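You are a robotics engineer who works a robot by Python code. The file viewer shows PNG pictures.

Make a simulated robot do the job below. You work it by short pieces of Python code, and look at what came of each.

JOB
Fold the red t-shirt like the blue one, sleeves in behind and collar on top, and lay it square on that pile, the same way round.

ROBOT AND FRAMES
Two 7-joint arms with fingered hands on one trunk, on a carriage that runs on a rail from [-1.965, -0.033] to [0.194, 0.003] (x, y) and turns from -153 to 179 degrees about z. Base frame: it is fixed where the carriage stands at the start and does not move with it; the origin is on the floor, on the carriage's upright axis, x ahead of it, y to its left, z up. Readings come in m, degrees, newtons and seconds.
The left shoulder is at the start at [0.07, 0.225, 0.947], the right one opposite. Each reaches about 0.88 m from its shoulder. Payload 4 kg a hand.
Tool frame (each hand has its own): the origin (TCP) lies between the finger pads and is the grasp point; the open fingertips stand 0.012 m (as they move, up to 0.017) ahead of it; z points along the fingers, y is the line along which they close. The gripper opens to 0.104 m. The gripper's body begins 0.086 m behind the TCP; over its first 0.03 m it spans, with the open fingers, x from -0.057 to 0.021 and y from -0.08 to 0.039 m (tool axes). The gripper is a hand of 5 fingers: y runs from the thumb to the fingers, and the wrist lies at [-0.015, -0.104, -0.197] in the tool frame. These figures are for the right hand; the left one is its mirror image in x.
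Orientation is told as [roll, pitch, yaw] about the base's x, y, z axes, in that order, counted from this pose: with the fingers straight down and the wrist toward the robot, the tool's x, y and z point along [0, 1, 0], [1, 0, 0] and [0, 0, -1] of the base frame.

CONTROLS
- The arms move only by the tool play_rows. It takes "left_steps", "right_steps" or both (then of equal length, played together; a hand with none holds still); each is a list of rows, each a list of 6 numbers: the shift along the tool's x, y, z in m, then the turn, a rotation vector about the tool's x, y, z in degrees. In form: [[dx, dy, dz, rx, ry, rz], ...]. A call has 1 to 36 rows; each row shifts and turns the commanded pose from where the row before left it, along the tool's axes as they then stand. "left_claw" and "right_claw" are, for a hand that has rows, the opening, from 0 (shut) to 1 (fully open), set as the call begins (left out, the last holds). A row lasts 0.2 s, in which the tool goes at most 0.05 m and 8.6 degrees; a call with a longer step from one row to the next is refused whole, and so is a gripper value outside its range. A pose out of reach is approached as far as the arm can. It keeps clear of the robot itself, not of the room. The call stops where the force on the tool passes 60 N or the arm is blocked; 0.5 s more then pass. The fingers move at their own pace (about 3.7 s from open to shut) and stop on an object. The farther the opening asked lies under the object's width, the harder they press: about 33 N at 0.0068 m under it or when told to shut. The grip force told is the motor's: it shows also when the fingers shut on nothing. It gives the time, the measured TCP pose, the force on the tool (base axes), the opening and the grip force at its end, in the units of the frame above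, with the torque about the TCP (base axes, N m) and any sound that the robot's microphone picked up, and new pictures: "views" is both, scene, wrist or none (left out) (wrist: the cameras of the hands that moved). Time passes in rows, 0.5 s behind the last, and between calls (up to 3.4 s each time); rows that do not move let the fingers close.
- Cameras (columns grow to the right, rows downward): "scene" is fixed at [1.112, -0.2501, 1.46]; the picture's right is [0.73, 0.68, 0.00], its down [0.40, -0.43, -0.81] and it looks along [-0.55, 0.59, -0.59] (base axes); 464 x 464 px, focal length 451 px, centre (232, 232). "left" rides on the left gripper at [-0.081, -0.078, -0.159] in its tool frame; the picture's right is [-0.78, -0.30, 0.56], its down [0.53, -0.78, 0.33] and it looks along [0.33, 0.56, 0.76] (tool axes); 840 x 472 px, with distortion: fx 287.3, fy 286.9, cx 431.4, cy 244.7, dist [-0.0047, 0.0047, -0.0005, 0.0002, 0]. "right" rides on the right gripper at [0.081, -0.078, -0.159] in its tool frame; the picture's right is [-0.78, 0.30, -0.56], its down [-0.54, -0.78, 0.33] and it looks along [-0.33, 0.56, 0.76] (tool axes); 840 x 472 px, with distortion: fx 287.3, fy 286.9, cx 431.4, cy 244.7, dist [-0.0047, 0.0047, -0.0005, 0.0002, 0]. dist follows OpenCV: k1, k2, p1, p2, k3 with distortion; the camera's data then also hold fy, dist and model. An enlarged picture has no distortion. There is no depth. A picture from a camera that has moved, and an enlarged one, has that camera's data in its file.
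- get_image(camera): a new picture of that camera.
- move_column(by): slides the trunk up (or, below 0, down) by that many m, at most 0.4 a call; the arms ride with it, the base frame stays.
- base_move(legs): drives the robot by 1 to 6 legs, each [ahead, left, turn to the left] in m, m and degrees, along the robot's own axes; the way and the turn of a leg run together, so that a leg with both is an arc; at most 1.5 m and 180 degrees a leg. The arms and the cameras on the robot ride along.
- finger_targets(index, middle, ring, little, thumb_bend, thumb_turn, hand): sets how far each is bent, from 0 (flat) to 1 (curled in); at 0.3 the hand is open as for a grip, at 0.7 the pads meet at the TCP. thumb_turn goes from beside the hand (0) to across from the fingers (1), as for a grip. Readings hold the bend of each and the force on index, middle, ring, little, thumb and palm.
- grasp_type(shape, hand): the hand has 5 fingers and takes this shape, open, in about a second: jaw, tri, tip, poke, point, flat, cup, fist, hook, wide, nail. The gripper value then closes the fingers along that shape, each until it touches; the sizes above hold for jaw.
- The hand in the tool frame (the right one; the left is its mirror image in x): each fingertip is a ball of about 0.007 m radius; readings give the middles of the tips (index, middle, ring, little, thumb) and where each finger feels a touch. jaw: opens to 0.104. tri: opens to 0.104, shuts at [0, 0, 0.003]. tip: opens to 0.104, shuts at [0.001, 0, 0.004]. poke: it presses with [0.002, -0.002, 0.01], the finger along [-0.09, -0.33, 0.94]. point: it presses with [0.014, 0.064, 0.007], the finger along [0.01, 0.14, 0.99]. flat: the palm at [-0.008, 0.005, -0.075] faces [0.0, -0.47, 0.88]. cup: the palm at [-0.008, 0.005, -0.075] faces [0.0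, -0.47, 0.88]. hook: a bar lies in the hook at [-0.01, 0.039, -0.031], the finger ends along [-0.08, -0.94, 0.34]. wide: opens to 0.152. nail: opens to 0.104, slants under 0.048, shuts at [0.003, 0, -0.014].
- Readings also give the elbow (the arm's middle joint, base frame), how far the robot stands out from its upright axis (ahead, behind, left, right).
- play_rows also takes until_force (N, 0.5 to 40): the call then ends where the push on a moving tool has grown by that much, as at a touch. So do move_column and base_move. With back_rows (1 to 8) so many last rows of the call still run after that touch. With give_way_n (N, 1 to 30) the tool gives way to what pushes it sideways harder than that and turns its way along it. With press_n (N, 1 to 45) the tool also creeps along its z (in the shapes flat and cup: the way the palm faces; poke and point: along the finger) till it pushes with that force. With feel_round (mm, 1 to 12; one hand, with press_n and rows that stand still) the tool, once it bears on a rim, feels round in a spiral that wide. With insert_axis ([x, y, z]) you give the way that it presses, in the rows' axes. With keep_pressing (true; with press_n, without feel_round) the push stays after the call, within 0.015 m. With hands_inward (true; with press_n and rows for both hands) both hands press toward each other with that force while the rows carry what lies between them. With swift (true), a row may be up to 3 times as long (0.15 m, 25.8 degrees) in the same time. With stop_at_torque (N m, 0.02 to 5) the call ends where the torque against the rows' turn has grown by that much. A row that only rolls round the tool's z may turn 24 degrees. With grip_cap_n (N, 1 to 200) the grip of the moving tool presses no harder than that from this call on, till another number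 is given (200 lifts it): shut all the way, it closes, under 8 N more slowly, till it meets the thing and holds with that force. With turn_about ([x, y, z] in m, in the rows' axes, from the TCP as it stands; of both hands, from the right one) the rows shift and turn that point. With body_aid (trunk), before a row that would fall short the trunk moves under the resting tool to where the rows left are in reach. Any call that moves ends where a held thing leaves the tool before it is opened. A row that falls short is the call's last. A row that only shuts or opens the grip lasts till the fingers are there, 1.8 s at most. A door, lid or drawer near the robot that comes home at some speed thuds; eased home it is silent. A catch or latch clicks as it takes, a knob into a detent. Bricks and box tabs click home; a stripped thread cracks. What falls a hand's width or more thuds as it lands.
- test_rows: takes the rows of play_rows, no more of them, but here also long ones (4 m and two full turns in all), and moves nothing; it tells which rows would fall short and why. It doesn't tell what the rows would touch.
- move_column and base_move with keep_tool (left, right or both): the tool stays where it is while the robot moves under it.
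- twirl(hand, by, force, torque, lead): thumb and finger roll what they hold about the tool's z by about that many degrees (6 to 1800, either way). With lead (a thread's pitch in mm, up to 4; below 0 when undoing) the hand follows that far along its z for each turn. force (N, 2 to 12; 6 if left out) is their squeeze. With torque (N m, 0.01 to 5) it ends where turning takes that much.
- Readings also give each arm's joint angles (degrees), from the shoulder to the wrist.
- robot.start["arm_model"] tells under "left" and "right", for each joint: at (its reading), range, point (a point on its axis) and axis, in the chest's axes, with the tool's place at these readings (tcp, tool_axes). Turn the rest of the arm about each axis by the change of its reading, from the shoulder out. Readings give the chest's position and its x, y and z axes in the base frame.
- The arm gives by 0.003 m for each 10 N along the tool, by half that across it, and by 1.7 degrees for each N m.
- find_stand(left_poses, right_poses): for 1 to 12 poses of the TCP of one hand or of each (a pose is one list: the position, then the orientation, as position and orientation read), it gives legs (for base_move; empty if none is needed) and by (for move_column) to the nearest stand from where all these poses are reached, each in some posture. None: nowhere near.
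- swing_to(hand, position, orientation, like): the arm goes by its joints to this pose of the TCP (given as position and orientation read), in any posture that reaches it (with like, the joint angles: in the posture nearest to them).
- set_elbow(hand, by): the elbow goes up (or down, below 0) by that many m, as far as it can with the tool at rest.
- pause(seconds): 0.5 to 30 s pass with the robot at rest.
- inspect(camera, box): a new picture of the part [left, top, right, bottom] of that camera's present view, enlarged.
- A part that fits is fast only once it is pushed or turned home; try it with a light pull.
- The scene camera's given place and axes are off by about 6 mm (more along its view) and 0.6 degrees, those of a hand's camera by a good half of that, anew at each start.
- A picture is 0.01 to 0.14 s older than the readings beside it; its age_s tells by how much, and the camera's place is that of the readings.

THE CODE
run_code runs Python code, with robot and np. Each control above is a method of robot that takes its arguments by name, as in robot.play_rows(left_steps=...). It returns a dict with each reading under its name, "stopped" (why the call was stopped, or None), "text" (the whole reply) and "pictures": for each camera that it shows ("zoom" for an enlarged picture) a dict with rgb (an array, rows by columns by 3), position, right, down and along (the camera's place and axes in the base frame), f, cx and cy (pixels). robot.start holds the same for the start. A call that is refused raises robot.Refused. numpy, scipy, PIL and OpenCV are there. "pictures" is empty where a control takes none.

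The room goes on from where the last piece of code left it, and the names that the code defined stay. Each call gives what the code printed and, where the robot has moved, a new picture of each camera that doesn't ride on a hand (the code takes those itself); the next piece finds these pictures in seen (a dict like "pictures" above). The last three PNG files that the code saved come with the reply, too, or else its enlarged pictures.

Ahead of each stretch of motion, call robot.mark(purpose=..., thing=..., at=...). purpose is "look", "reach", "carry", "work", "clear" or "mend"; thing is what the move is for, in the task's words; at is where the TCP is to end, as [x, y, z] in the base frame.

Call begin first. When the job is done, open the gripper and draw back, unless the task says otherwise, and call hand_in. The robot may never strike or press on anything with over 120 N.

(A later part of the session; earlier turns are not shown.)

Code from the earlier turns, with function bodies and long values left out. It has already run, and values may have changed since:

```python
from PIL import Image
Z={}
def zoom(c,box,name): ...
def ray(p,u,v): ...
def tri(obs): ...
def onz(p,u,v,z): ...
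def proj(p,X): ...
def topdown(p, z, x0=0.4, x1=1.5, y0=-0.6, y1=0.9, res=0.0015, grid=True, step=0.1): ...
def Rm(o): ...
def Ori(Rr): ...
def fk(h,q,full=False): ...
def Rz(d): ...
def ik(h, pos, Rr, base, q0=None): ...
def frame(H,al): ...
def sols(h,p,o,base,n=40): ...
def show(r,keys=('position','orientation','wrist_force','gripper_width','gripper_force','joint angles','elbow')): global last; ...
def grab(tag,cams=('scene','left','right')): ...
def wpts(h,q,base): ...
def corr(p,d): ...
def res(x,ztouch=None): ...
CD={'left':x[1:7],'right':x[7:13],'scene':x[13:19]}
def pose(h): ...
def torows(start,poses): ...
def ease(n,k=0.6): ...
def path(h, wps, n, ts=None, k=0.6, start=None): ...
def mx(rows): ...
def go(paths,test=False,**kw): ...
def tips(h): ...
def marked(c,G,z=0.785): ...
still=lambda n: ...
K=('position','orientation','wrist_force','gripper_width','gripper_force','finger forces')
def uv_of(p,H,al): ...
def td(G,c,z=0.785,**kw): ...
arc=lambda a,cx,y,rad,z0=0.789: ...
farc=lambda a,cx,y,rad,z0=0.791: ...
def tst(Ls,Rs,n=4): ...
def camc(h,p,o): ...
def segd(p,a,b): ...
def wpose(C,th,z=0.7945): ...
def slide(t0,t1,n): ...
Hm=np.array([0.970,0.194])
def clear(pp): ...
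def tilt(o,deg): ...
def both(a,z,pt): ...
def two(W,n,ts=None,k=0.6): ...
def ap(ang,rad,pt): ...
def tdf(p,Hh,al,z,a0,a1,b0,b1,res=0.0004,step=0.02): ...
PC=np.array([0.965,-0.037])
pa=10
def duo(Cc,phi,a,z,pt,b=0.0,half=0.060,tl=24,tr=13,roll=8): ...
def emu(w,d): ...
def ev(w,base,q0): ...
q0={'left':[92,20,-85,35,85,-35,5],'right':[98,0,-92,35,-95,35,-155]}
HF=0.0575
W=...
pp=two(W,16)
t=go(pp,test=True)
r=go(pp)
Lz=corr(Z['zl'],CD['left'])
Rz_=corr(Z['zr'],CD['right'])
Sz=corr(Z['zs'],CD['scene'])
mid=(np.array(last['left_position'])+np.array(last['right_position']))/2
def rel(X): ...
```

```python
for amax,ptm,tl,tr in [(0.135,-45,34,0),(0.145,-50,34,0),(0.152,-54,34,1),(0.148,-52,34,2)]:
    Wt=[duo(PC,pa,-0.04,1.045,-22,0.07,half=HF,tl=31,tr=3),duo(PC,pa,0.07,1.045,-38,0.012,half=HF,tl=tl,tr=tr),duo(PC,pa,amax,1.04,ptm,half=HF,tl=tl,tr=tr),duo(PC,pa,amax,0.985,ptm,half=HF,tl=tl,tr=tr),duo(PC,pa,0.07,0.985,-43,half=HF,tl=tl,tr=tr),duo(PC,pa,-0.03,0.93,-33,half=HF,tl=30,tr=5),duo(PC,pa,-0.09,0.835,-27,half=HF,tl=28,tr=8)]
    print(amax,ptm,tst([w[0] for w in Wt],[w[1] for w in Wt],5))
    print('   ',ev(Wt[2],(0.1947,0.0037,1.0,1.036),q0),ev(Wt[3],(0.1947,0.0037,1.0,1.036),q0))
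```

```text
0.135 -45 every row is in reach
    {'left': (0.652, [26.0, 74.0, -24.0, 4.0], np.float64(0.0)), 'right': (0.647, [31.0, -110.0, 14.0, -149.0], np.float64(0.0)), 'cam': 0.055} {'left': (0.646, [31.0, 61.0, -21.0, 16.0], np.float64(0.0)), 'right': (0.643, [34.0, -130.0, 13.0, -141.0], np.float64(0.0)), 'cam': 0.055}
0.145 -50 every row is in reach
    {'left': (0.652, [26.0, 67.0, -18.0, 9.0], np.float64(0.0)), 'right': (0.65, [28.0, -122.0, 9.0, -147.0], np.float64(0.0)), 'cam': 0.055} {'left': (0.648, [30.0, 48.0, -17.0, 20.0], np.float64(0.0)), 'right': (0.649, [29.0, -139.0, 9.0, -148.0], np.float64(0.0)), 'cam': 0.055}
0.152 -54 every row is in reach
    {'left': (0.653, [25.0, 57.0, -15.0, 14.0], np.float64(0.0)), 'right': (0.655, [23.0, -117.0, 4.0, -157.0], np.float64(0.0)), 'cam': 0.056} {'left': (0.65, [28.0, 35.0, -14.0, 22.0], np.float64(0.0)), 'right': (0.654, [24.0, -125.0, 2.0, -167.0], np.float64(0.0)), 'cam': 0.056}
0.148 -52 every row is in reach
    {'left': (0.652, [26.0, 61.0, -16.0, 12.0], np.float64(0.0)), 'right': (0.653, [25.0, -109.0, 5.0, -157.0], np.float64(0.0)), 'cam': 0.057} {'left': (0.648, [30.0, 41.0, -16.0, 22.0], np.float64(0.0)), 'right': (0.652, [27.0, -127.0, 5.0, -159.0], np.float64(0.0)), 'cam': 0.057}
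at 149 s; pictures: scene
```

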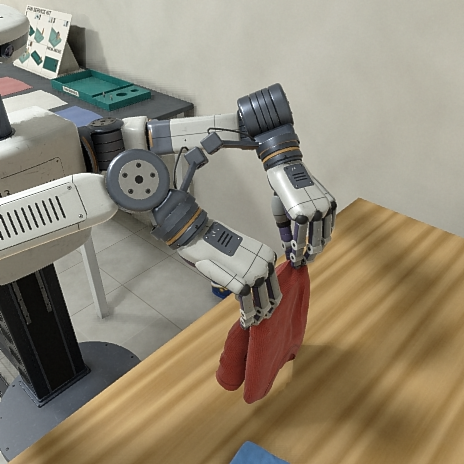

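```python
Wt=[duo(PC,pa,-0.04,1.045,-22,0.07,half=HF,tl=31,tr=3),duo(PC,pa,0.07,1.045,-38,0.012,half=HF,tl=34,tr=0),duo(PC,pa,0.145,1.035,-50,half=HF,tl=34,tr=0)]
pp=two(Wt,24,k=0.9);clear(pp)
r=go(pp)
G=grab('far')
Image.fromarray(G['left']['rgb']).save('left.png');Image.fromarray(G['right']['rgb']).save('right.png')
```

```text
min cam-cam, camL-armR, camR-armL, palms [0.054 0.153 0.134 0.163] max reach [0.652 0.65 ] q7R -132
max step {'left_steps': (np.float64(0.0223), np.float64(2.8)), 'right_steps': (np.float64(0.0223), np.float64(2.8))}
t 154.1 stopped None base [0.1934, 0.0028, 1.0] [0.1947, 0.0036, 1.0351]
  left {'position': [1.0985, 0.0463, 1.0359], 'orientation': [26.1, -39.5, -36.2], 'wrist_force': [0.3, -1.9, -0.1], 'gripper_width': 0.0, 'gripper_force': 15.7, 'joint angles': [93.5, 0.3, -75.1, 26.4, 52.4, -21.7, 5.6], 'elbow': [0.6, 0.218, 1.061]}
  right {'position': [1.1176, -0.0687, 1.0367], 'orientation': [8.3, -50.0, 9.8], 'wrist_force': [-0.4, 1.9, -0.7], 'gripper_width': 0.0, 'gripper_force': 14.7, 'joint angles': [95.9, 7.9, -98.0, 27.7, -123.3, 6.1, -132.3], 'elbow': [0.607, -0.242, 1.067]}
at 154 s; pictures: scene, left.png, right.png
```

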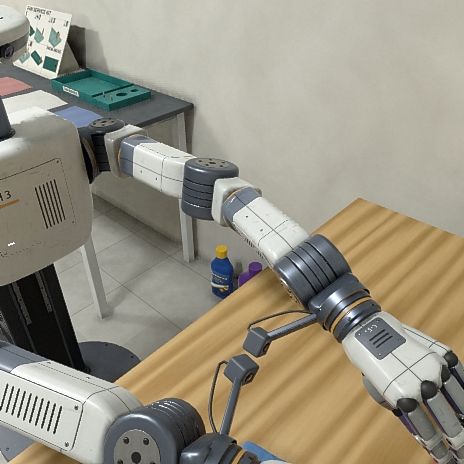

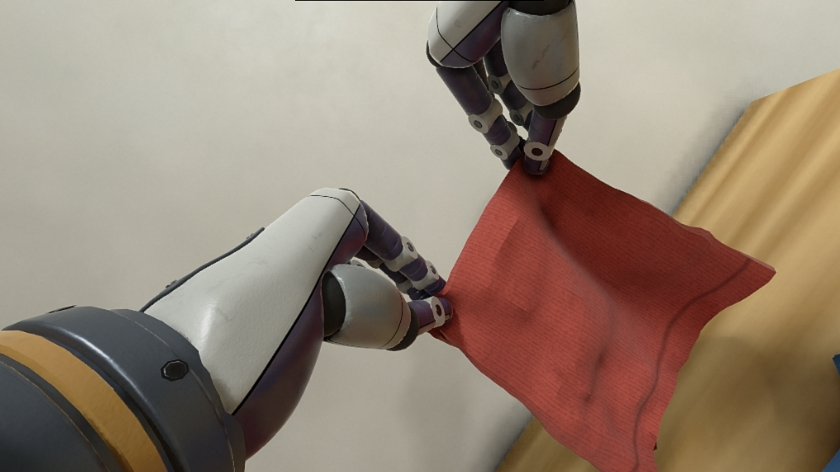

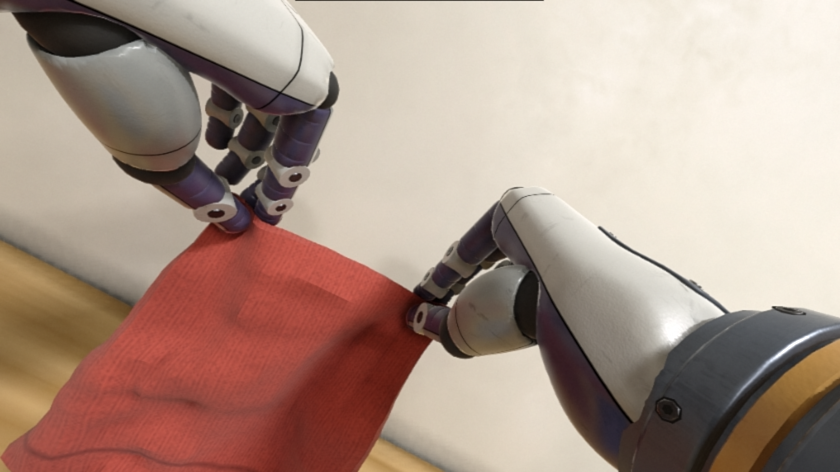

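```python
def where(c,uv,ref,dist):
    o,d=ray(corr(G[c],CD[c]),*uv);oc=o-ref;bq=oc@d;disc=bq*bq-(oc@oc-dist**2)
    return [np.round(np.r_[uv_of(o+d*t_,PC,pa),(o+d*t_)[2]],3) for t_ in (-bq-np.sqrt(disc),-bq+np.sqrt(disc))] if disc>0 else None
pl,pr=pose('left')[0],pose('right')[0]
for dist in (0.183,0.188,0.193): print(dist,'hem R',where('left',(775,271),pr,dist),'hem L',where('right',(2,452),pl,dist))
for z in (0.852,0.857,0.862): print(z,np.round(uv_of(onz(corr(G['left'],CD['left']),775,271,z),PC,pa),3),np.round(uv_of(onz(corr(G['right'],CD['right']),2,452,z),PC,pa),3))
print('blue tip',[np.round(uv_of(onz(corr(G['left'],CD['left']),834,355,z),PC,pa),3) for z in (0.81,0.818)])
```

```text
0.183 hem R [array([-0.016,  0.029,  1.032]), array([ 0.12 , -0.076,  0.856])] hem L [array([-0.025,  0.006,  1.073]), array([0.13 , 0.106, 0.86 ])]
0.188 hem R [array([-0.02 ,  0.032,  1.037]), array([ 0.124, -0.08 ,  0.851])] hem L [array([-0.029,  0.004,  1.078]), array([0.134, 0.108, 0.855])]
0.193 hem R [array([-0.024,  0.035,  1.042]), array([ 0.128, -0.083,  0.846])] hem L [array([-0.032,  0.002,  1.082]), array([0.137, 0.11 , 0.85 ])]
0.852 [ 0.123 -0.079] [0.136 0.11 ]
0.857 [ 0.119 -0.076] [0.132 0.107]
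0.862 [ 0.115 -0.073] [0.129 0.105]
blue tip [array([ 0.11 , -0.045]), array([ 0.105, -0.042])]
at 154 s; pictures: none, as the robot has not moved
```

```python
Wt=[duo(PC,pa,0.138,0.996,-50,half=HF,tl=34,tr=0),duo(PC,pa,0.085,0.989,-45,half=HF,tl=34,tr=0),duo(PC,pa,0.03,0.968,-39,half=HF,tl=32,tr=2)]
pp=two(Wt,16,k=0.7);clear(pp);t=go(pp,test=True)
assert 'every row is in reach' in t['text']
r=go(pp)
G=grab('lay1')
Image.fromarray(G['left']['rgb']).save('left.png');Image.fromarray(G['right']['rgb']).save('right.png')
```

```text
min cam-cam, camL-armR, camR-armL, palms [0.054 0.152 0.133 0.163] max reach [0.651 0.65 ] q7R -131
max step {'left_steps': (np.float64(0.0158), np.float64(1.3)), 'right_steps': (np.float64(0.016), np.float64(1.3))}
every row is in reach
left fingertips at the last pose, as now bent (base frame): [[0.991, 0.019, 0.967], [0.994, 0.033, 0.967], [0.994, 0.051, 0.974], [0.994, 0.064, 0.988], [0.98, 0.028, 0.96]]
right fingertips at the last pose, as now bent (base frame): [[1.01, -0.085, 0.967], [1.015, -0.096, 0.965], [1.012, -0.114, 0.964], [1.012, -0.132, 0.974], [0.998, -0.09, 0.957]]
max step {'left_steps': (np.float64(0.0158), np.float64(1.3)), 'right_steps': (np.float64(0.016), np.float64(1.3))}
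t 161.1 stopped None base [0.1934, 0.0028, 1.0] [0.1945, 0.0035, 1.0365]
  left {'position': [0.9845, 0.0245, 0.9686], 'orientation': [15.1, -32.4, -29.0], 'wrist_force': [0.5, -0.9, -0.3], 'gripper_width': 0.0, 'gripper_force': 14.6, 'joint angles': [85.0, 17.6, -74.2, 71.9, 32.2, -46.8, 37.7], 'elbow': [0.589, 0.32, 1.013]}
  right {'position': [1.0044, -0.0887, 0.9678], 'orientation': [6.1, -39.4, 12.8], 'wrist_force': [0.5, 1.3, -0.3], 'gripper_width': 0.0, 'gripper_force': 15.0, 'joint angles': [84.3, 31.1, -77.6, 75.1, -147.9, 33.4, -123.1], 'elbow': [0.571, -0.374, 1.0109]}
at 161 s; pictures: scene, left.png, right.png
```

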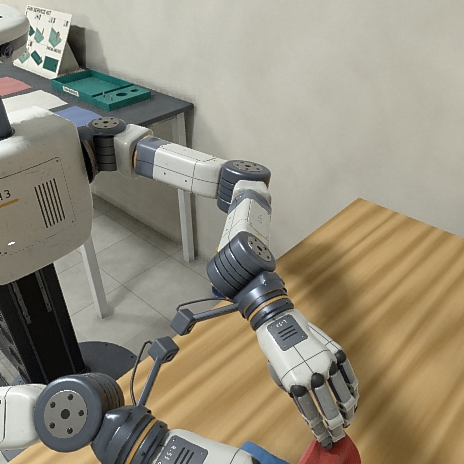

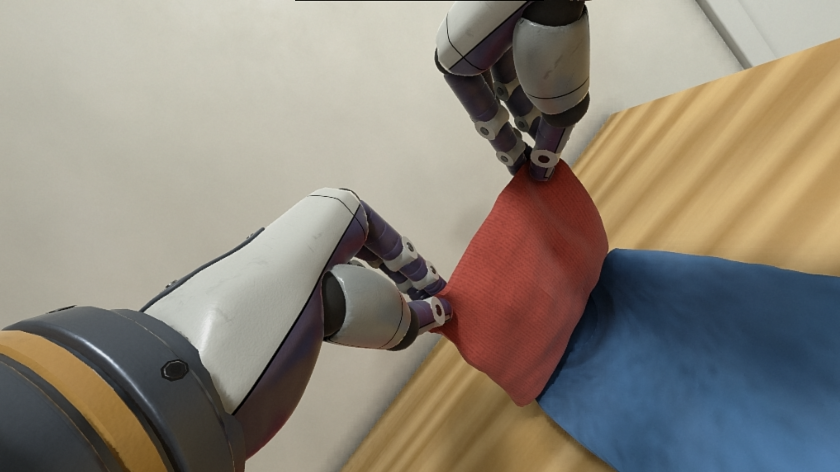

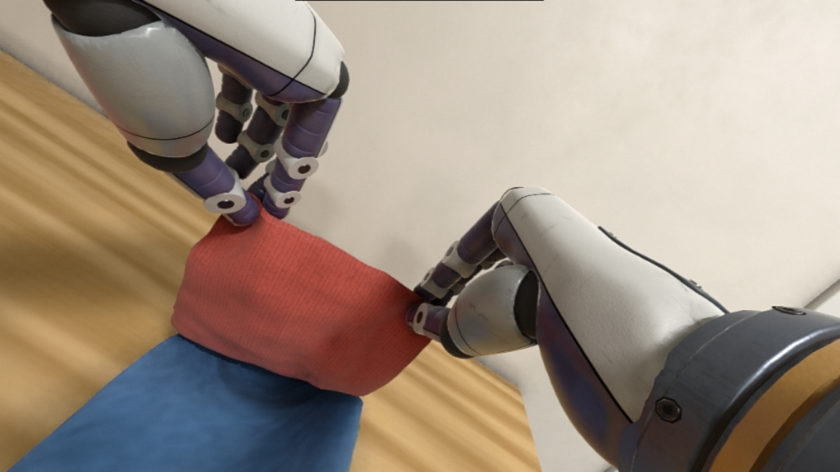

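```python
Image.fromarray(np.hstack([tdf(corr(G[c],CD[c]),PC,pa,0.815,-0.13,0.15,-0.12,0.12) for c in ('left','right')])).save('pile_td.png')
Wt=[duo(PC,pa,-0.025,0.918,-33,half=HF,tl=30,tr=4),duo(PC,pa,-0.068,0.868,-29,half=HF,tl=28,tr=6)]
pp=two(Wt,13,k=0.7);clear(pp);t=go(pp,test=True)
assert 'every row is in reach' in t['text']
r=go(pp)
G=grab('lay2')
Image.fromarray(G['left']['rgb']).save('left.png');Image.fromarray(G['right']['rgb']).save('right.png')
```

```text
min cam-cam, camL-armR, camR-armL, palms [0.051 0.151 0.137 0.164] max reach [0.555 0.544] q7R -123
max step {'left_steps': (np.float64(0.015), np.float64(1.3)), 'right_steps': (np.float64(0.015), np.float64(1.3))}
every row is in reach
left fingertips at the last pose, as now bent (base frame): [[0.895, 0.002, 0.865], [0.897, 0.016, 0.865], [0.897, 0.035, 0.87], [0.898, 0.049, 0.884], [0.882, 0.01, 0.86]]
right fingertips at the last pose, as now bent (base frame): [[0.912, -0.102, 0.865], [0.918, -0.112, 0.864], [0.916, -0.131, 0.865], [0.919, -0.148, 0.876], [0.9, -0.107, 0.858]]
max step {'left_steps': (np.float64(0.015), np.float64(1.3)), 'right_steps': (np.float64(0.015), np.float64(1.3))}
t 166.0 stopped None base [0.1934, 0.0028, 1.0] [0.1946, 0.0037, 1.0363]
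  left {'position': [0.8881, 0.0085, 0.8672], 'orientation': [7.0, -25.3, -21.6], 'wrist_force': [0.4, -1.1, 0.2], 'gripper_width': 0.0, 'gripper_force': 15.3, 'joint angles': [74.3, 22.4, -74.8, 92.1, 24.2, -61.0, 53.3], 'elbow': [0.57, 0.346, 0.954]}
  right {'position': [0.9081, -0.1056, 0.8667], 'orientation': [4.7, -28.6, 16.7], 'wrist_force': [0.1, 1.4, -0.3], 'gripper_width': 0.0, 'gripper_force': 15.3, 'joint angles': [77.5, 42.5, -80.7, 95.2, -147.3, 40.3, -120.8], 'elbow': [0.53, -0.431, 0.982]}
at 166 s; pictures: scene, pile_td.png, left.png, right.png
```

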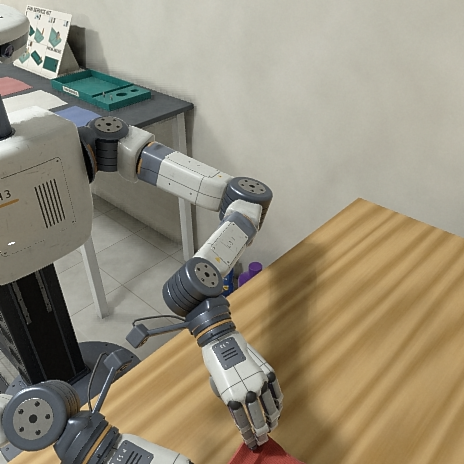

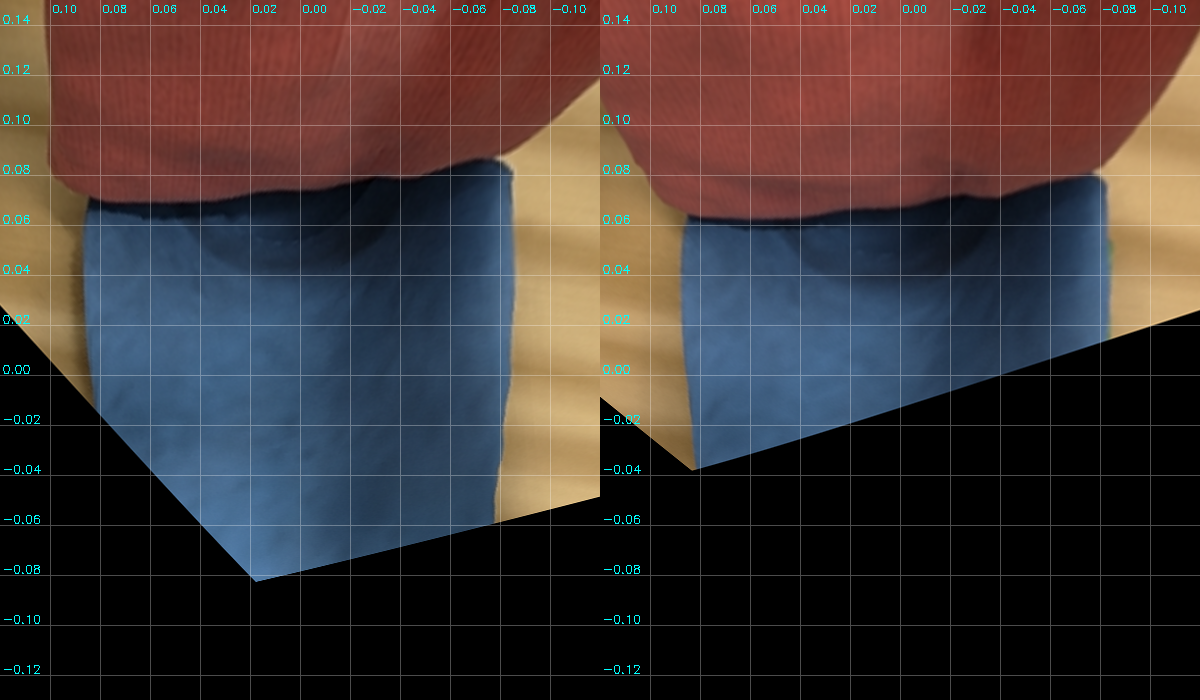

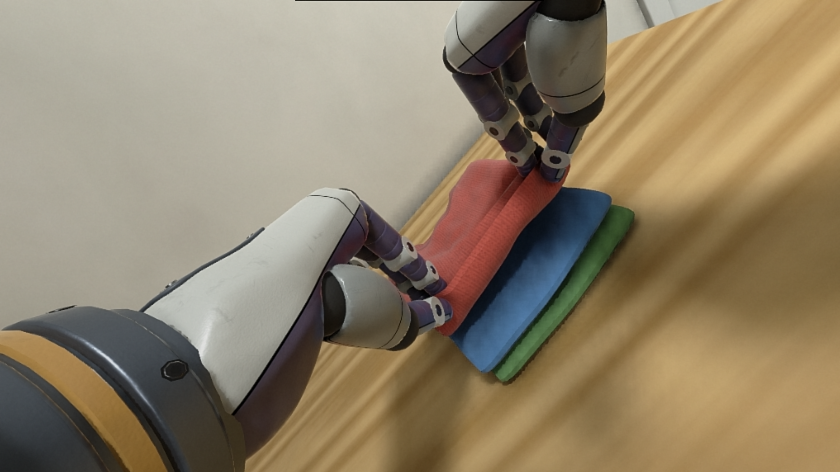

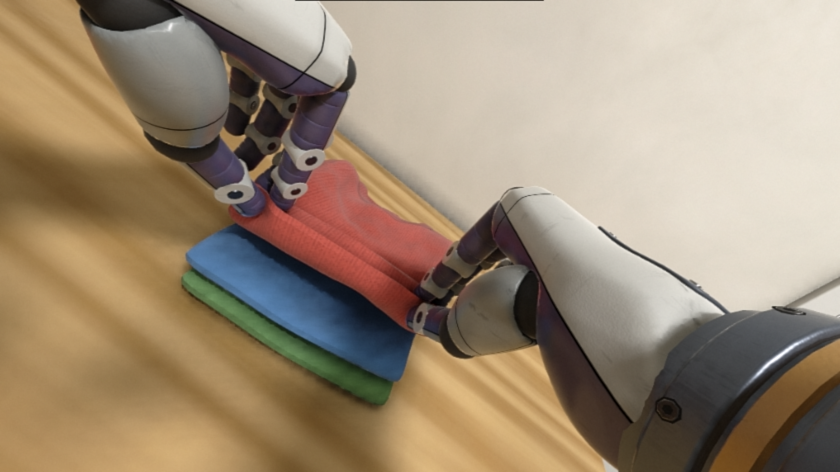

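```python
Lc=corr(G['left'],CD['left']);Rc=corr(G['right'],CD['right'])
pf=lambda X: np.round(np.r_[uv_of(X,PC,pa),X[2]],4)
for n,a,b in [('near L',(484,372),(187,256)),('near R',(611,198),(397,380))]:
    X,e=tri([(Lc,*a),(Rc,*b)]);print(n,pf(X),e)
zoom('left',[390,120,650,390],'zl');zoom('right',[170,130,470,410],'zr')
for z in (0.825,0.835,0.845): print(z,pf(onz(Lc,472,161,z)),pf(onz(Rc,350,162,z)))
```

```text
near L [-0.0932  0.0762  0.8178] [0.001, 0.001]
near R [-0.0879 -0.0735  0.8104] [0.0013, 0.0013]
zl (475, 840, 3) {'position': array([ 0.7274, -0.035 ,  0.9669]), 'right': array([-0.2491, -0.6575, -0.711 ]), 'down': array([-0.338 ,  0.7471, -0.5725]), 'along': array([ 0.9076,  0.0977, -0.4083]), 'f': 503.7, 'cx': 264.6, 'cy': 218.8, 'age_s': 0.109}
zr (475, 840, 3) {'position': array([ 0.7475, -0.0834,  0.9728]), 'right': array([ 0.2587, -0.7766,  0.5744]), 'down': array([-0.3342, -0.6299, -0.701 ]), 'along': array([ 0.9062, -0.0106, -0.4226]), 'f': 485.6, 'cx': 608.4, 'cy': 194.0, 'age_s': 0.084}
0.825 [ 0.1435 -0.1122  0.825 ] [0.1582 0.0794 0.825 ]
0.835 [ 0.117  -0.1013  0.835 ] [0.1325 0.0736 0.835 ]
0.845 [ 0.0904 -0.0905  0.845 ] [0.1068 0.0677 0.845 ]
at 167 s; pictures: zl.png, zr.png
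```

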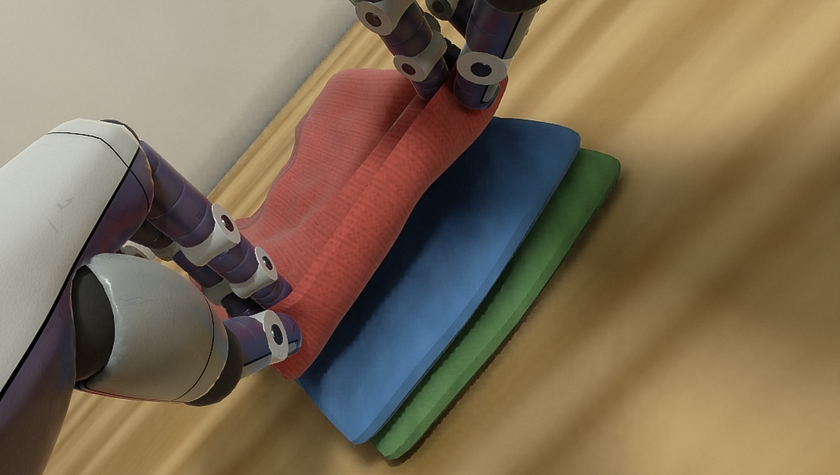

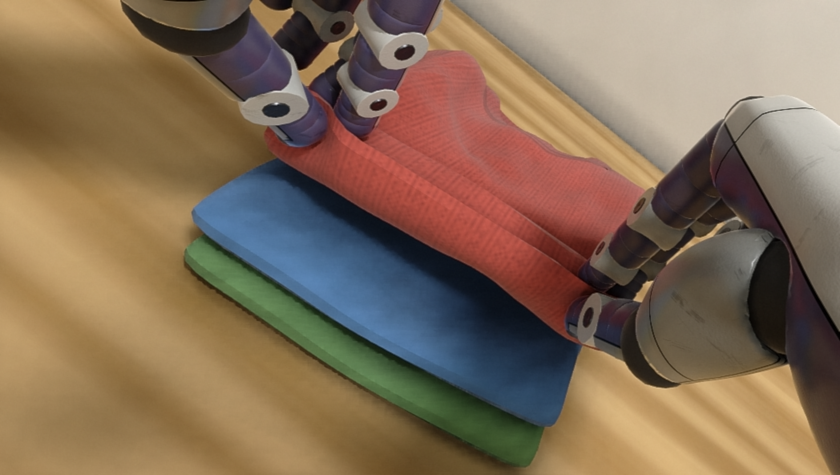

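```python
Wt=[duo(PC,pa,-0.086,0.850,-27,0.001,half=HF,tl=28,tr=6),duo(PC,pa,-0.098,0.840,-25,0.001,half=HF,tl=28,tr=6)]
pp=two(Wt,7,k=0.7);t=go(pp,test=True)
assert 'every row is in reach' in t['text']
r=go(pp)
G=grab('lay3')
zoom('left',[390,120,650,390],'zl');zoom('right',[170,130,470,410],'zr')
```

```text
max step {'left_steps': (np.float64(0.0081), np.float64(0.9)), 'right_steps': (np.float64(0.008), np.float64(0.9))}
every row is in reach
left fingertips at the last pose, as now bent (base frame): [[0.865, -0.003, 0.838], [0.867, 0.011, 0.837], [0.867, 0.03, 0.842], [0.869, 0.044, 0.855], [0.852, 0.005, 0.833]]
right fingertips at the last pose, as now bent (base frame): [[0.882, -0.106, 0.838], [0.887, -0.116, 0.836], [0.886, -0.135, 0.838], [0.889, -0.152, 0.849], [0.869, -0.111, 0.832]]
max step {'left_steps': (np.float64(0.0081), np.float64(0.9)), 'right_steps': (np.float64(0.008), np.float64(0.9))}
t 168.5 stopped None base [0.1934, 0.0028, 1.0] [0.1946, 0.0037, 1.0371]
  left {'position': [0.8587, 0.0035, 0.8405], 'orientation': [4.2, -22.1, -20.1], 'wrist_force': [0.6, -0.8, 0.2], 'gripper_width': 0.0, 'gripper_force': 14.9, 'joint angles': [72.0, 23.3, -75.7, 96.2, 24.7, -63.7, 56.6], 'elbow': [0.5651, 0.351, 0.943]}
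  right {'position': [0.8781, -0.1091, 0.8402], 'orientation': [5.0, -25.2, 16.5], 'wrist_force': [0.2, 1.4, 0.2], 'gripper_width': 0.0, 'gripper_force': 15.1, 'joint angles': [75.3, 45.0, -81.3, 100.2, -147.6, 43.0, -119.1], 'elbow': [0.519, -0.442, 0.976]}
zl (475, 840, 3) {'position': array([ 0.7056, -0.0388,  0.9518]), 'right': array([-0.2915, -0.6744, -0.6784]), 'down': array([-0.3813,  0.7324, -0.5642]), 'along': array([ 0.8773,  0.0942, -0.4706]), 'f': 503.7, 'cx': 264.6, 'cy': 218.8, 'age_s': 0.089}
zr (475, 840, 3) {'position': array([ 0.724 , -0.0855,  0.9551]), 'right': array([ 0.2912, -0.7705,  0.5671]), 'down': array([-0.3751, -0.6372, -0.6732]), 'along': array([ 0.8801, -0.0167, -0.4746]), 'f': 485.6, 'cx': 608.4, 'cy': 194.0, 'age_s': 0.087}
at 169 s; pictures: scene, zl.png, zr.png
```

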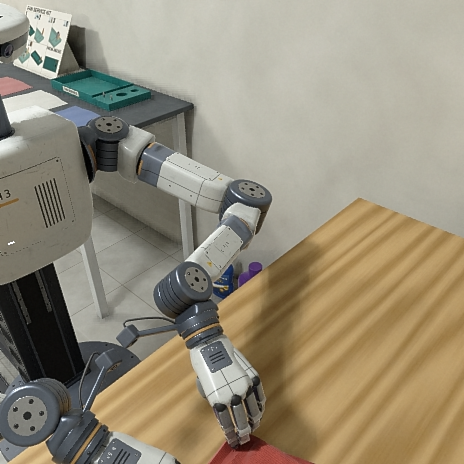

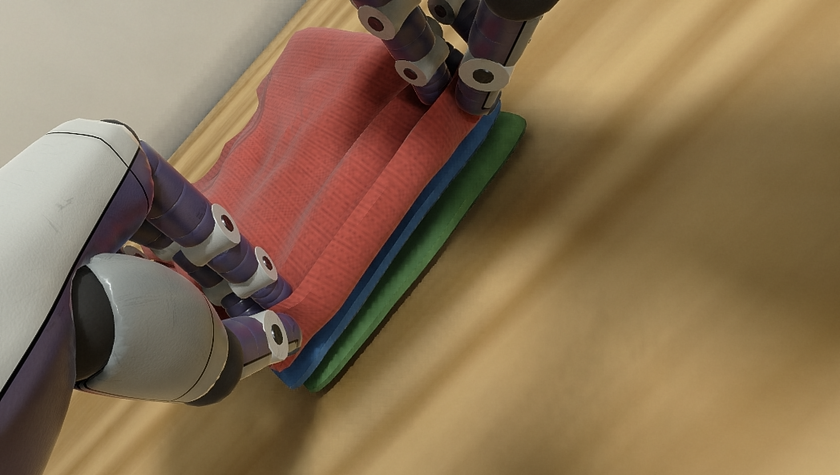

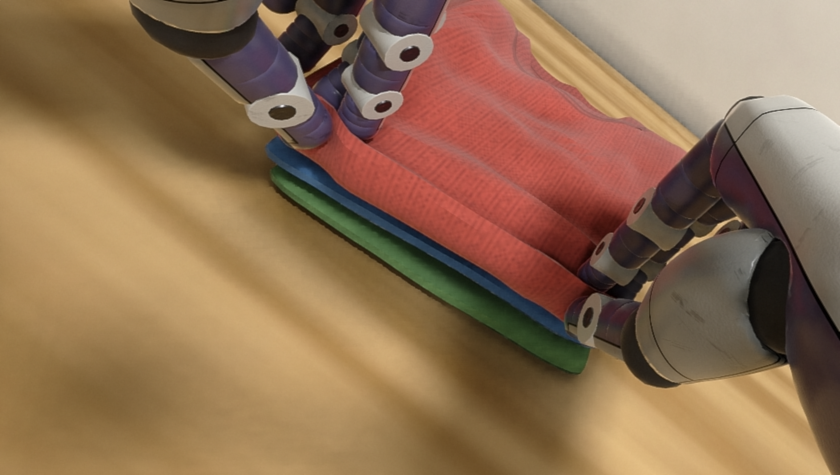

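```python
robot.mark(purpose='clear',thing='let go of the red t-shirt on the pile',at=[0.88,-0.16,0.97])
pp=two([duo(PC,pa,-0.104,0.846,-23,0.001,half=HF,tl=28,tr=6)],6)
r=go(pp,left_claw=0.28,right_claw=0.28)
Wt=[duo(PC,pa,-0.108,0.885,-16,0.001,half=0.064,tl=26,tr=6),duo(PC,pa,-0.09,0.98,0,0.001,half=0.11,tl=18,tr=2,roll=4)]
pp=two(Wt,12);clear(pp);t=go(pp,test=True)
assert 'every row is in reach' in t['text']
r=go(pp)
G=grab('done1')
Image.fromarray(G['left']['rgb']).save('left.png');Image.fromarray(G['right']['rgb']).save('right.png')
Image.fromarray(np.hstack([tdf(corr(G[c],CD[c]),PC,pa,0.83,-0.14,0.15,-0.12,0.12) for c in ('left','right')])).save('pile_td.png')
```

```text
max step {'left_steps': (np.float64(0.0018), np.float64(0.5)), 'right_steps': (np.float64(0.0018), np.float64(0.5))}
t 170.5 stopped None base [0.1934, 0.0028, 1.0] [0.1945, 0.0036, 1.0371]
  left {'position': [0.852, 0.0022, 0.8458], 'orientation': [3.3, -20.2, -20.1], 'wrist_force': [0.0, 0.4, 0.0], 'gripper_width': 0.0292, 'gripper_force': 0.1, 'joint angles': [72.9, 23.3, -75.0, 96.7, 28.0, -65.2, 55.5], 'elbow': [0.566, 0.352, 0.948]}
  right {'position': [0.8726, -0.1112, 0.8465], 'orientation': [5.4, -23.0, 16.6], 'wrist_force': [0.3, 0.1, -0.5], 'gripper_width': 0.0298, 'gripper_force': 0.0, 'joint angles': [77.4, 45.5, -82.0, 100.6, -142.6, 44.3, -121.4], 'elbow': [0.519, -0.445, 0.985]}
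min cam-cam, camL-armR, camR-armL, palms [0.052 0.152 0.14  0.166] max reach [0.532 0.549] q7R -149
max step {'left_steps': (np.float64(0.0162), np.float64(2.6)), 'right_steps': (np.float64(0.0161), np.float64(2.5))}
every row is in reach
left fingertips at the last pose, as now bent (base frame): [[0.878, 0.048, 0.976], [0.881, 0.065, 0.975], [0.883, 0.081, 0.978], [0.888, 0.097, 0.989], [0.835, 0.06, 0.977]]
right fingertips at the last pose, as now bent (base frame): [[0.916, -0.149, 0.976], [0.92, -0.166, 0.975], [0.923, -0.181, 0.977], [0.929, -0.197, 0.988], [0.874, -0.164, 0.977]]
max step {'left_steps': (np.float64(0.0162), np.float64(2.6)), 'right_steps': (np.float64(0.0161), np.float64(2.5))}
t 173.4 stopped None base [0.1934, 0.0028, 1.0] [0.1946, 0.0038, 1.036]
  left {'position': [0.8574, 0.0567, 0.9797], 'orientation': [-4.2, 0.5, -8.1], 'wrist_force': [0.2, 0.3, -0.1], 'gripper_width': 0.0292, 'gripper_force': 0.0, 'joint angles': [89.7, 19.9, -64.4, 79.3, 60.2, -86.8, 45.6], 'elbow': [0.585, 0.334, 1.043]}
  right {'position': [0.8955, -0.1593, 0.9799], 'orientation': [4.3, 0.2, 12.1], 'wrist_force': [0.2, 0.5, -0.3], 'gripper_width': 0.0298, 'gripper_force': 0.0, 'joint angles': [99.2, 35.4, -80.6, 74.3, -100.9, 72.0, -149.5], 'elbow': [0.555, -0.396, 1.085]}
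at 173 s; pictures: scene, left.png, right.png, pile_td.png
```

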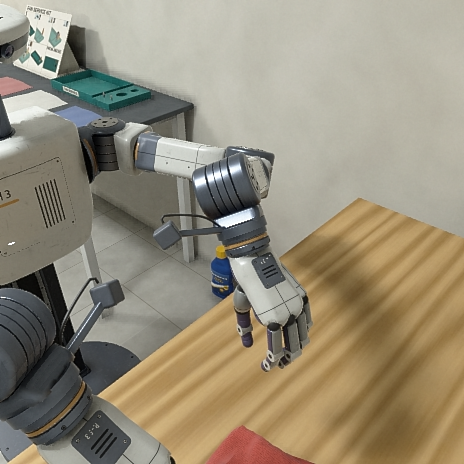

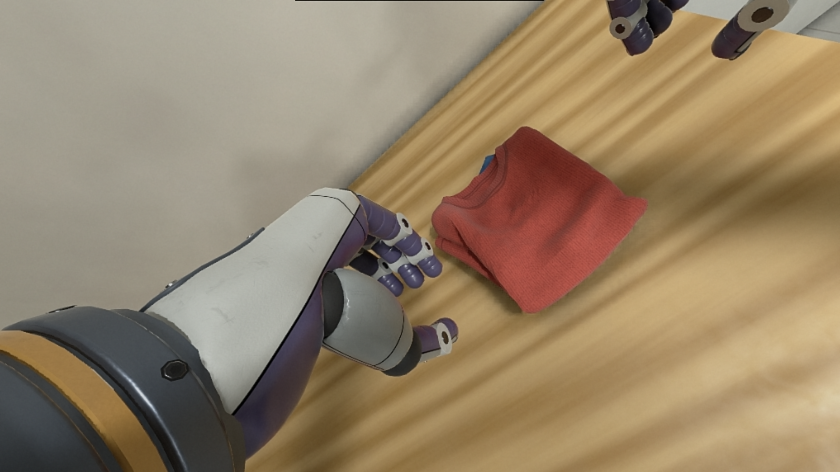

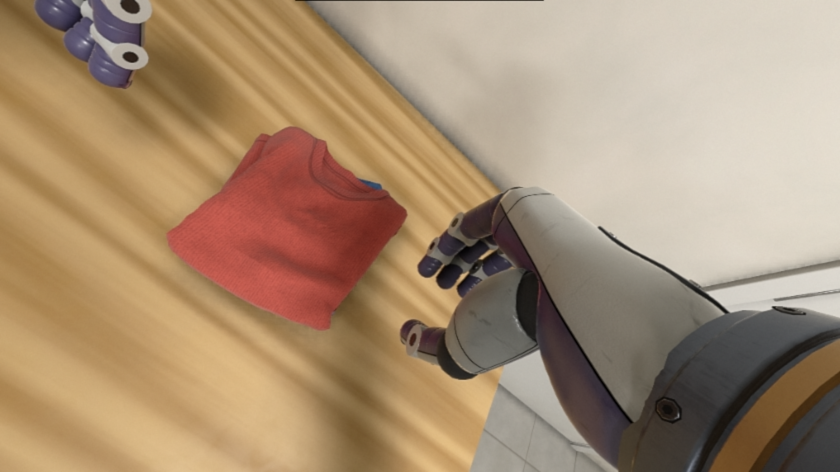

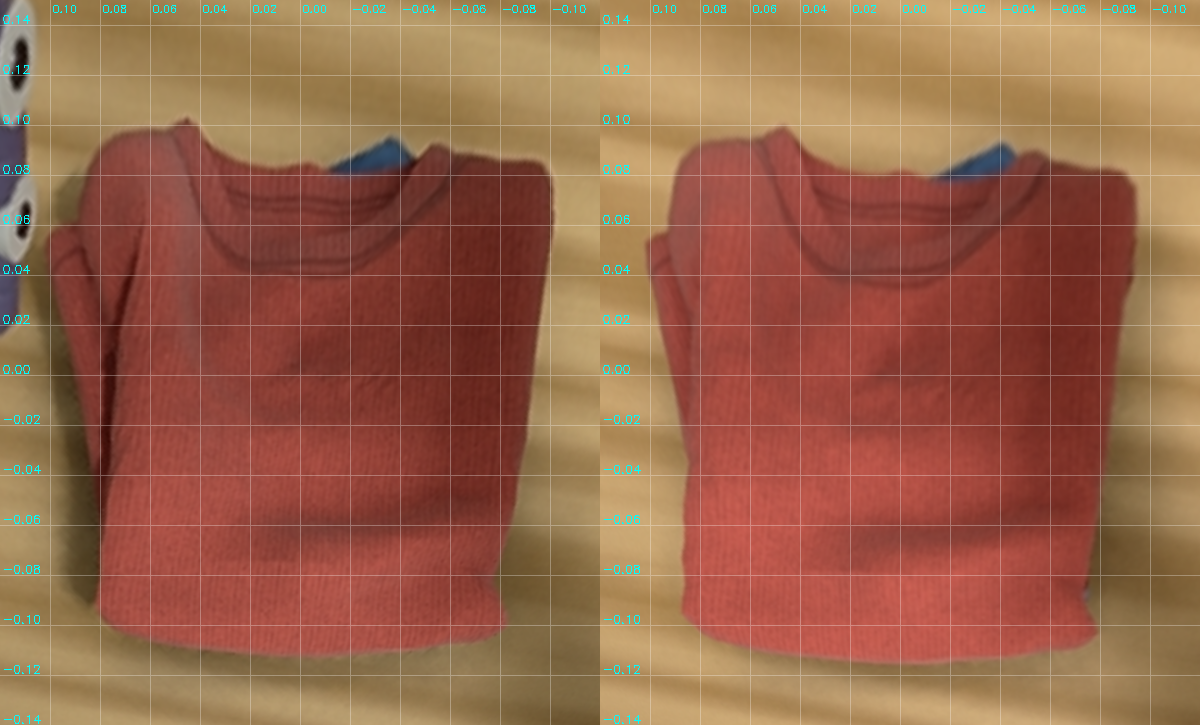

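```python
zoom('left',[415,110,665,325],'zl');zoom('right',[155,115,420,340],'zr');zoom('scene',[190,404,330,464],'zs')
```

```text
zl (475, 840, 3) {'position': array([ 7.7180e-01, -1.1000e-03,  1.1445e+00]), 'right': array([-0.411 , -0.7648, -0.4961]), 'down': array([-0.7002,  0.6133, -0.3654]), 'along': array([ 0.5837,  0.1972, -0.7876]), 'f': 632.9, 'cx': 180.6, 'cy': 297.0, 'age_s': 0.077}
zr (475, 840, 3) {'position': array([ 0.8054, -0.1087,  1.1435]), 'right': array([ 0.4634, -0.734 ,  0.4964]), 'down': array([-0.6531, -0.6615, -0.3686]), 'along': array([ 0.599 , -0.1534, -0.7859]), 'f': 604.6, 'cx': 723.0, 'cy': 273.2, 'age_s': 0.086}
zs (464, 464, 3) {'position': array([ 1.112 , -0.2501,  1.46  ]), 'right': array([0.7306, 0.6828, 0.    ]), 'down': array([ 0.4027, -0.4308, -0.8076]), 'along': array([-0.5515,  0.59  , -0.5897]), 'f': 1494.5, 'cx': 139.2, 'cy': -304.9, 'age_s': 0.074}
at 173 s; pictures: zl.png, zr.png, zs.png
```

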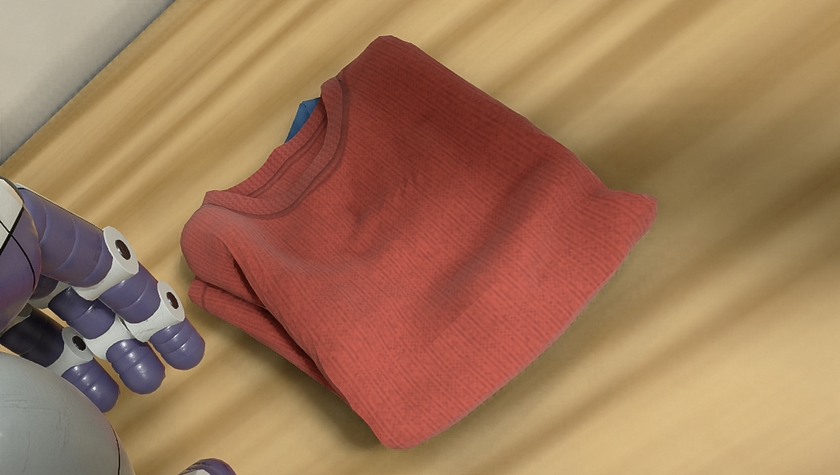

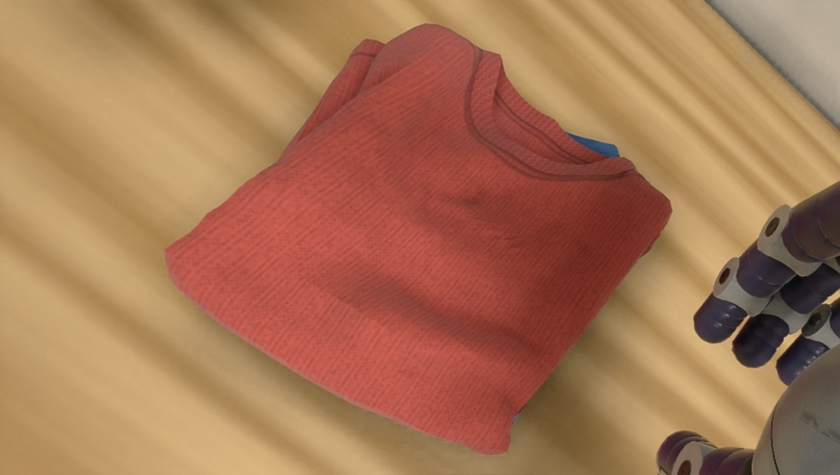

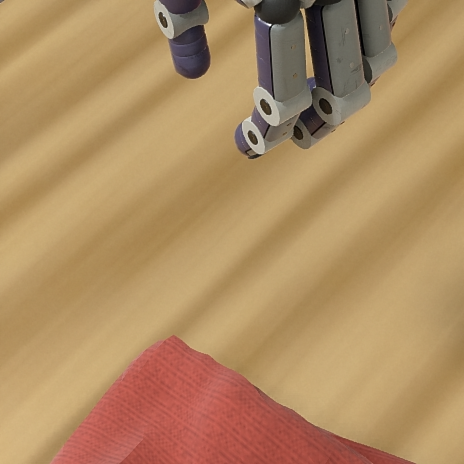

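```python
Lz=corr(Z['zl'],CD['left']);Rz_=corr(Z['zr'],CD['right']);Sz=corr(Z['zs'],CD['scene'])
for n,a,b in [('near L',(393,447),(166,252)),('near R',(655,200),(505,453)),('shoulder R',(385,37),(671,205)),('shoulder L',(183,240),(425,24)),('tip L',(208,192),(499,54)),('tip R',(328,79),(628,158)),('hem L',(190,290),(366,40)),('neck front',(318,182),(515,160)),('blue tip',(303,101),(615,146)),('chest',(408,185),(505,238)),('dent',(365,215),(470,198))]:
    X,e=tri([(Lz,*a),(Rz_,*b)]);print(n,pf(X),e)
print('near L w scene',pf(tri([(Lz,393,447),(Rz_,166,252),(Sz,174,336)])[0]))
for n,X in [('far left',[1.0295,0.0596,0.8134]),('collar r',[1.0792,-0.0607,0.8138]),('far right',[1.0618,-0.1055,0.8176]),('collar l',[1.062,0.029,0.8075])]: print('blue',n,pf(np.array(X)))
```

```text
near L [-0.1006  0.079   0.8469] [0.0008, 0.0008]
near R [-0.1047 -0.0776  0.8385] [0.0019, 0.0019]
shoulder R [ 0.0666 -0.0898  0.8455] [0.0003, 0.0003]
shoulder L [0.0682 0.078  0.8525] [0.0006, 0.0006]
tip L [0.095  0.0452 0.836 ] [0.0003, 0.0003]
tip R [ 0.0775 -0.0522  0.8454] [0.0001, 0.0001]
hem L [0.048  0.0971 0.8386] [0.0013, 0.0013]
neck front [ 3.540e-02 -2.000e-04  8.378e-01] [0.0003, 0.0003]
blue tip [ 0.1014 -0.0416  0.8203] [0.0007, 0.0007]
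chest [-0.0175 -0.0219  0.8524] [0.0005, 0.0005]
dent [-0.0102  0.003   0.8527] [0.0007, 0.0007]
near L w scene [-0.0988  0.0805  0.8417]
blue far left [0.0803 0.0839 0.8134]
blue collar r [ 0.1083 -0.0432  0.8138]
blue far right [ 0.0834 -0.0843  0.8176]
blue collar l [0.107  0.0482 0.8075]
at 173 s; pictures: none, as the robot has not moved
```

```python
Pf=frame(PC,pa);palm=np.array([0.008,0.005,-0.075])
def flatpose(a,b,z,yaw):
    o=[0,-28.1,yaw];return Pf(a,b,z)-Rm(o)@palm,o
for yaw in (10,0,-10):
    Ls=[flatpose(-0.08,0.03,0.96,yaw),flatpose(-0.06,0.003,0.875,yaw),flatpose(-0.047,0.003,0.83,yaw+2.5)]
    Rs=[([0.86,-0.23,1.02],[2,0,12]),([0.84,-0.25,1.04],[0,0,12]),([0.84,-0.25,1.04],[0,0,12])]
    print(yaw,tst(Ls,Rs,5))
    q,e,_,pts=ik('left',Ls[2][0],Rm(Ls[2][1]),(0.1946,0.0037,1,1.036),last['left_joint angles']);print(np.round(q),np.round(pts[3],3),np.round(pts[5],3),'cam',np.round(camc('left',*Ls[2]),3))
```

```text
10 every row is in reach
[ 73.  -4. -89.  54.   8. -69.  90.] [0.584 0.19  0.937] [ 0.766 -0.069  0.886] cam [ 0.818 -0.16   0.87 ]
0 every row is in reach
[ 71.   1. -85.  60.   6. -61.  83.] [0.582 0.219 0.925] [ 0.764 -0.042  0.886] cam [ 0.799 -0.14   0.87 ]
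-10 every row is in reach
[ 68.   5. -80.  64.   6. -52.  73.] [0.577 0.242 0.911] [ 0.766 -0.015  0.886] cam [ 0.784 -0.118  0.87 ]
at 173 s; pictures: scene
```

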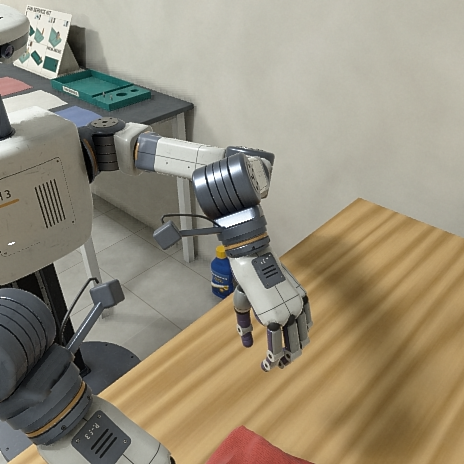

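```python
robot.mark(purpose='reach',thing='red t-shirt on the pile, to pat it square',at=list(flatpose(-0.06,0.003,0.875,3)[0]))
r=robot.grasp_type(shape='flat',hand='left');show(r);print(r['left_fingertips'])
n_t=np.array([0,-0.47,0.88]);print('tips below the palm plane',np.round((np.array(r['left_fingertips'])-palm)@n_t+0.007,4))
pp={'left':path('left',[flatpose(-0.07,0.02,0.955,0),flatpose(-0.06,0.003,0.878,3)],16,ts=[0.58,1]),
    'right':path('right',[([0.86,-0.23,1.02],[2,0,12]),([0.84,-0.25,1.04],[0,0,12])],16,ts=[0.45,1])}
clear(pp);t=go(pp,test=True)
assert 'every row is in reach' in t['text']
r=go(pp,right_claw=1.0)
print([pf(t_).tolist() for t_ in tips('left')])
G=grab('pat0')
Image.fromarray(G['left']['rgb']).save('left.png');Image.fromarray(G['right']['rgb']).save('right.png')
```

```text
t 174.3 stopped None base [0.1934, 0.0028, 1.0] [0.1946, 0.0037, 1.036]
  left {'position': [0.8575, 0.0567, 0.9796], 'orientation': [-4.2, 0.4, -8.1], 'wrist_force': [0.3, -0.1, -0.1], 'gripper_width': 0.096, 'gripper_force': 0.0, 'joint angles': [89.6, 19.9, -64.4, 79.3, 60.2, -86.8, 45.6], 'elbow': [0.585, 0.334, 1.043]}
  right {'position': [0.8955, -0.1595, 0.9794], 'orientation': [4.3, 0.2, 12.1], 'wrist_force': [0.1, 0.3, -0.5], 'gripper_width': 0.0298, 'gripper_force': 0.0, 'joint angles': [99.2, 35.4, -80.6, 74.4, -101.0, 72.0, -149.5], 'elbow': [0.555, -0.397, 1.085]}
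[[-0.011, 0.0907, -0.0187], [0.0105, 0.1009, -0.0143], [0.0331, 0.0957, -0.0205], [0.0534, 0.0722, -0.0326], [-0.0446, 0.0546, -0.0442]]
tips below the palm plane [0.0163 0.0153 0.0123 0.0127 0.0108]
min cam-cam, camL-armR, camR-armL, palms [0.104 0.145 0.198 0.255] max reach [0.572 0.548] q7R -155
max step {'left_steps': (np.float64(0.0201), np.float64(4.3)), 'right_steps': (np.float64(0.0147), np.float64(0.4))}
every row is in reach
left fingertips at the last pose, as now bent (base frame): [[1.009, -0.058, 0.87], [1.019, -0.035, 0.87], [1.01, -0.013, 0.874], [0.983, 0.006, 0.873], [0.966, -0.093, 0.875]]
right fingertips at the last pose, as now bent (base frame): [[0.861, -0.24, 1.037], [0.864, -0.256, 1.037], [0.868, -0.272, 1.041], [0.873, -0.287, 1.053], [0.818, -0.255, 1.038]]
max step {'left_steps': (np.float64(0.0201), np.float64(4.3)), 'right_steps': (np.float64(0.0147), np.float64(0.4))}
t 177.8 stopped None base [0.1934, 0.0028, 1.0] [0.1947, 0.0035, 1.0358]
  left {'position': [0.9372, -0.0506, 0.8097], 'orientation': [0.1, -28.0, 3.0], 'wrist_force': [0.0, 0.1, 0.2], 'gripper_width': 0.0, 'gripper_force': 0.1, 'joint angles': [74.4, 2.6, -83.7, 67.3, 10.1, -68.0, 80.3], 'elbow': [0.59, 0.231, 0.946]}
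  right {'position': [0.8408, -0.2502, 1.0401], 'orientation': [0.0, 0.2, 12.0], 'wrist_force': [0.5, 0.4, -0.4], 'gripper_width': 0.0958, 'gripper_force': 0.0, 'joint angles': [105.3, 47.8, -78.0, 83.4, -97.9, 81.0, -154.9], 'elbow': [0.505, -0.455, 1.104]}
[[0.041, -0.0283, 0.8714], [0.0558, -0.0087, 0.8764], [0.0479, 0.0147, 0.8769], [0.0266, 0.0393, 0.8772], [-0.0078, -0.0523, 0.8769]]
at 178 s; pictures: scene, left.png, right.png
```

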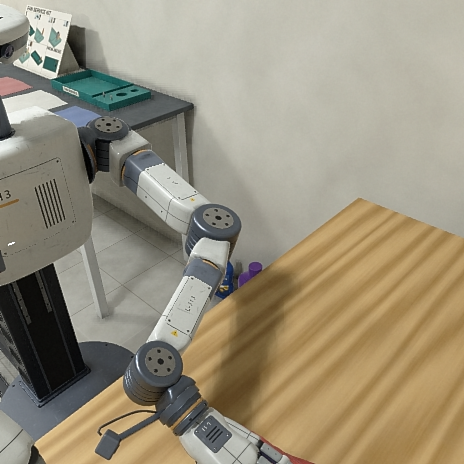

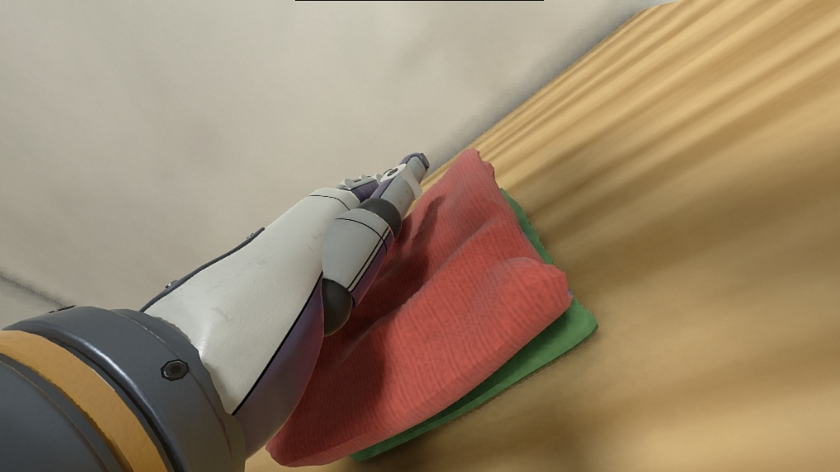

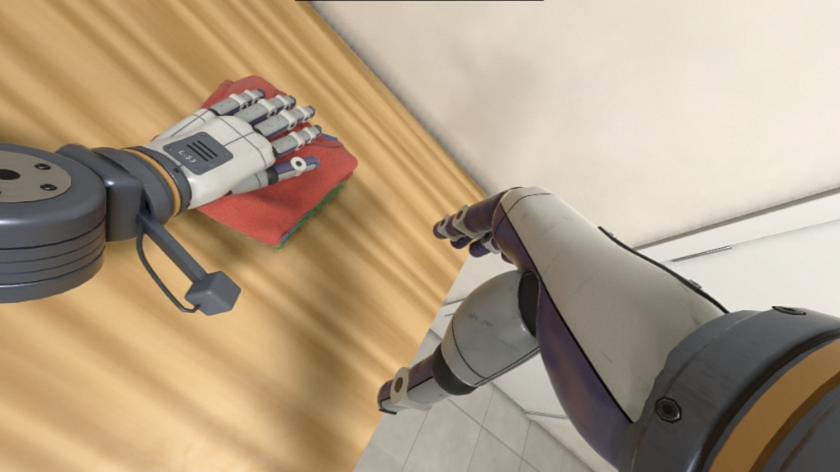

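```python
robot.mark(purpose='work',thing='pat the red t-shirt square on the pile',at=[0.95,-0.048,0.78])
r=robot.play_rows(left_steps=still(14),press_n=3);show(r,K);print(r['left_torque'],[pf(t_).tolist() for t_ in tips('left')])
G=grab('pat1',('left','right'));Image.fromarray(G['left']['rgb']).save('left0.png')
if r['left_wrist_force'][2]>1.8:
    p,Rr=pose('left');c=Pf(-0.008,-0.002,p[2]);sh=Pf(0.013,0.002,0)-Pf(0,0,0)
    pts=[(c+Rz(2.5*s)@(p-c)+sh*s,Rz(2.5*s)@Rr) for s in ease(6)]
    r=go({'left':pts},press_n=3)
    G=grab('pat2',('left','right'));Image.fromarray(G['left']['rgb']).save('left.png');zoom('right',[140,60,380,270],'zr')
```

```text
t 181.1 stopped None base [0.1934, 0.0028, 1.0] [0.1946, 0.0037, 1.0358]
  left {'position': [0.9374, -0.0501, 0.7935], 'orientation': [0.1, -28.1, 3.0], 'wrist_force': [-0.1, -0.2, 0.2], 'gripper_width': 0.0, 'gripper_force': 0.0, 'finger forces': [0.0, 0.1, 0.0, 0.0, 0.0, 0.1]}
  right {'position': [0.8408, -0.2499, 1.0403], 'orientation': [0.0, 0.2, 12.0], 'wrist_force': [0.4, 0.2, -0.1], 'gripper_width': 0.0958, 'gripper_force': 0.0, 'finger forces': [0.0, 0.0, 0.1, 0.0, 0.0, 0.0]}
[0.02, -0.01, 0.01] [[0.0412, -0.0278, 0.8553], [0.056, -0.0083, 0.8603], [0.0481, 0.0152, 0.8608], [0.0267, 0.0397, 0.8611], [-0.0076, -0.0519, 0.8608]]
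at 181 s; pictures: scene, left0.png
```

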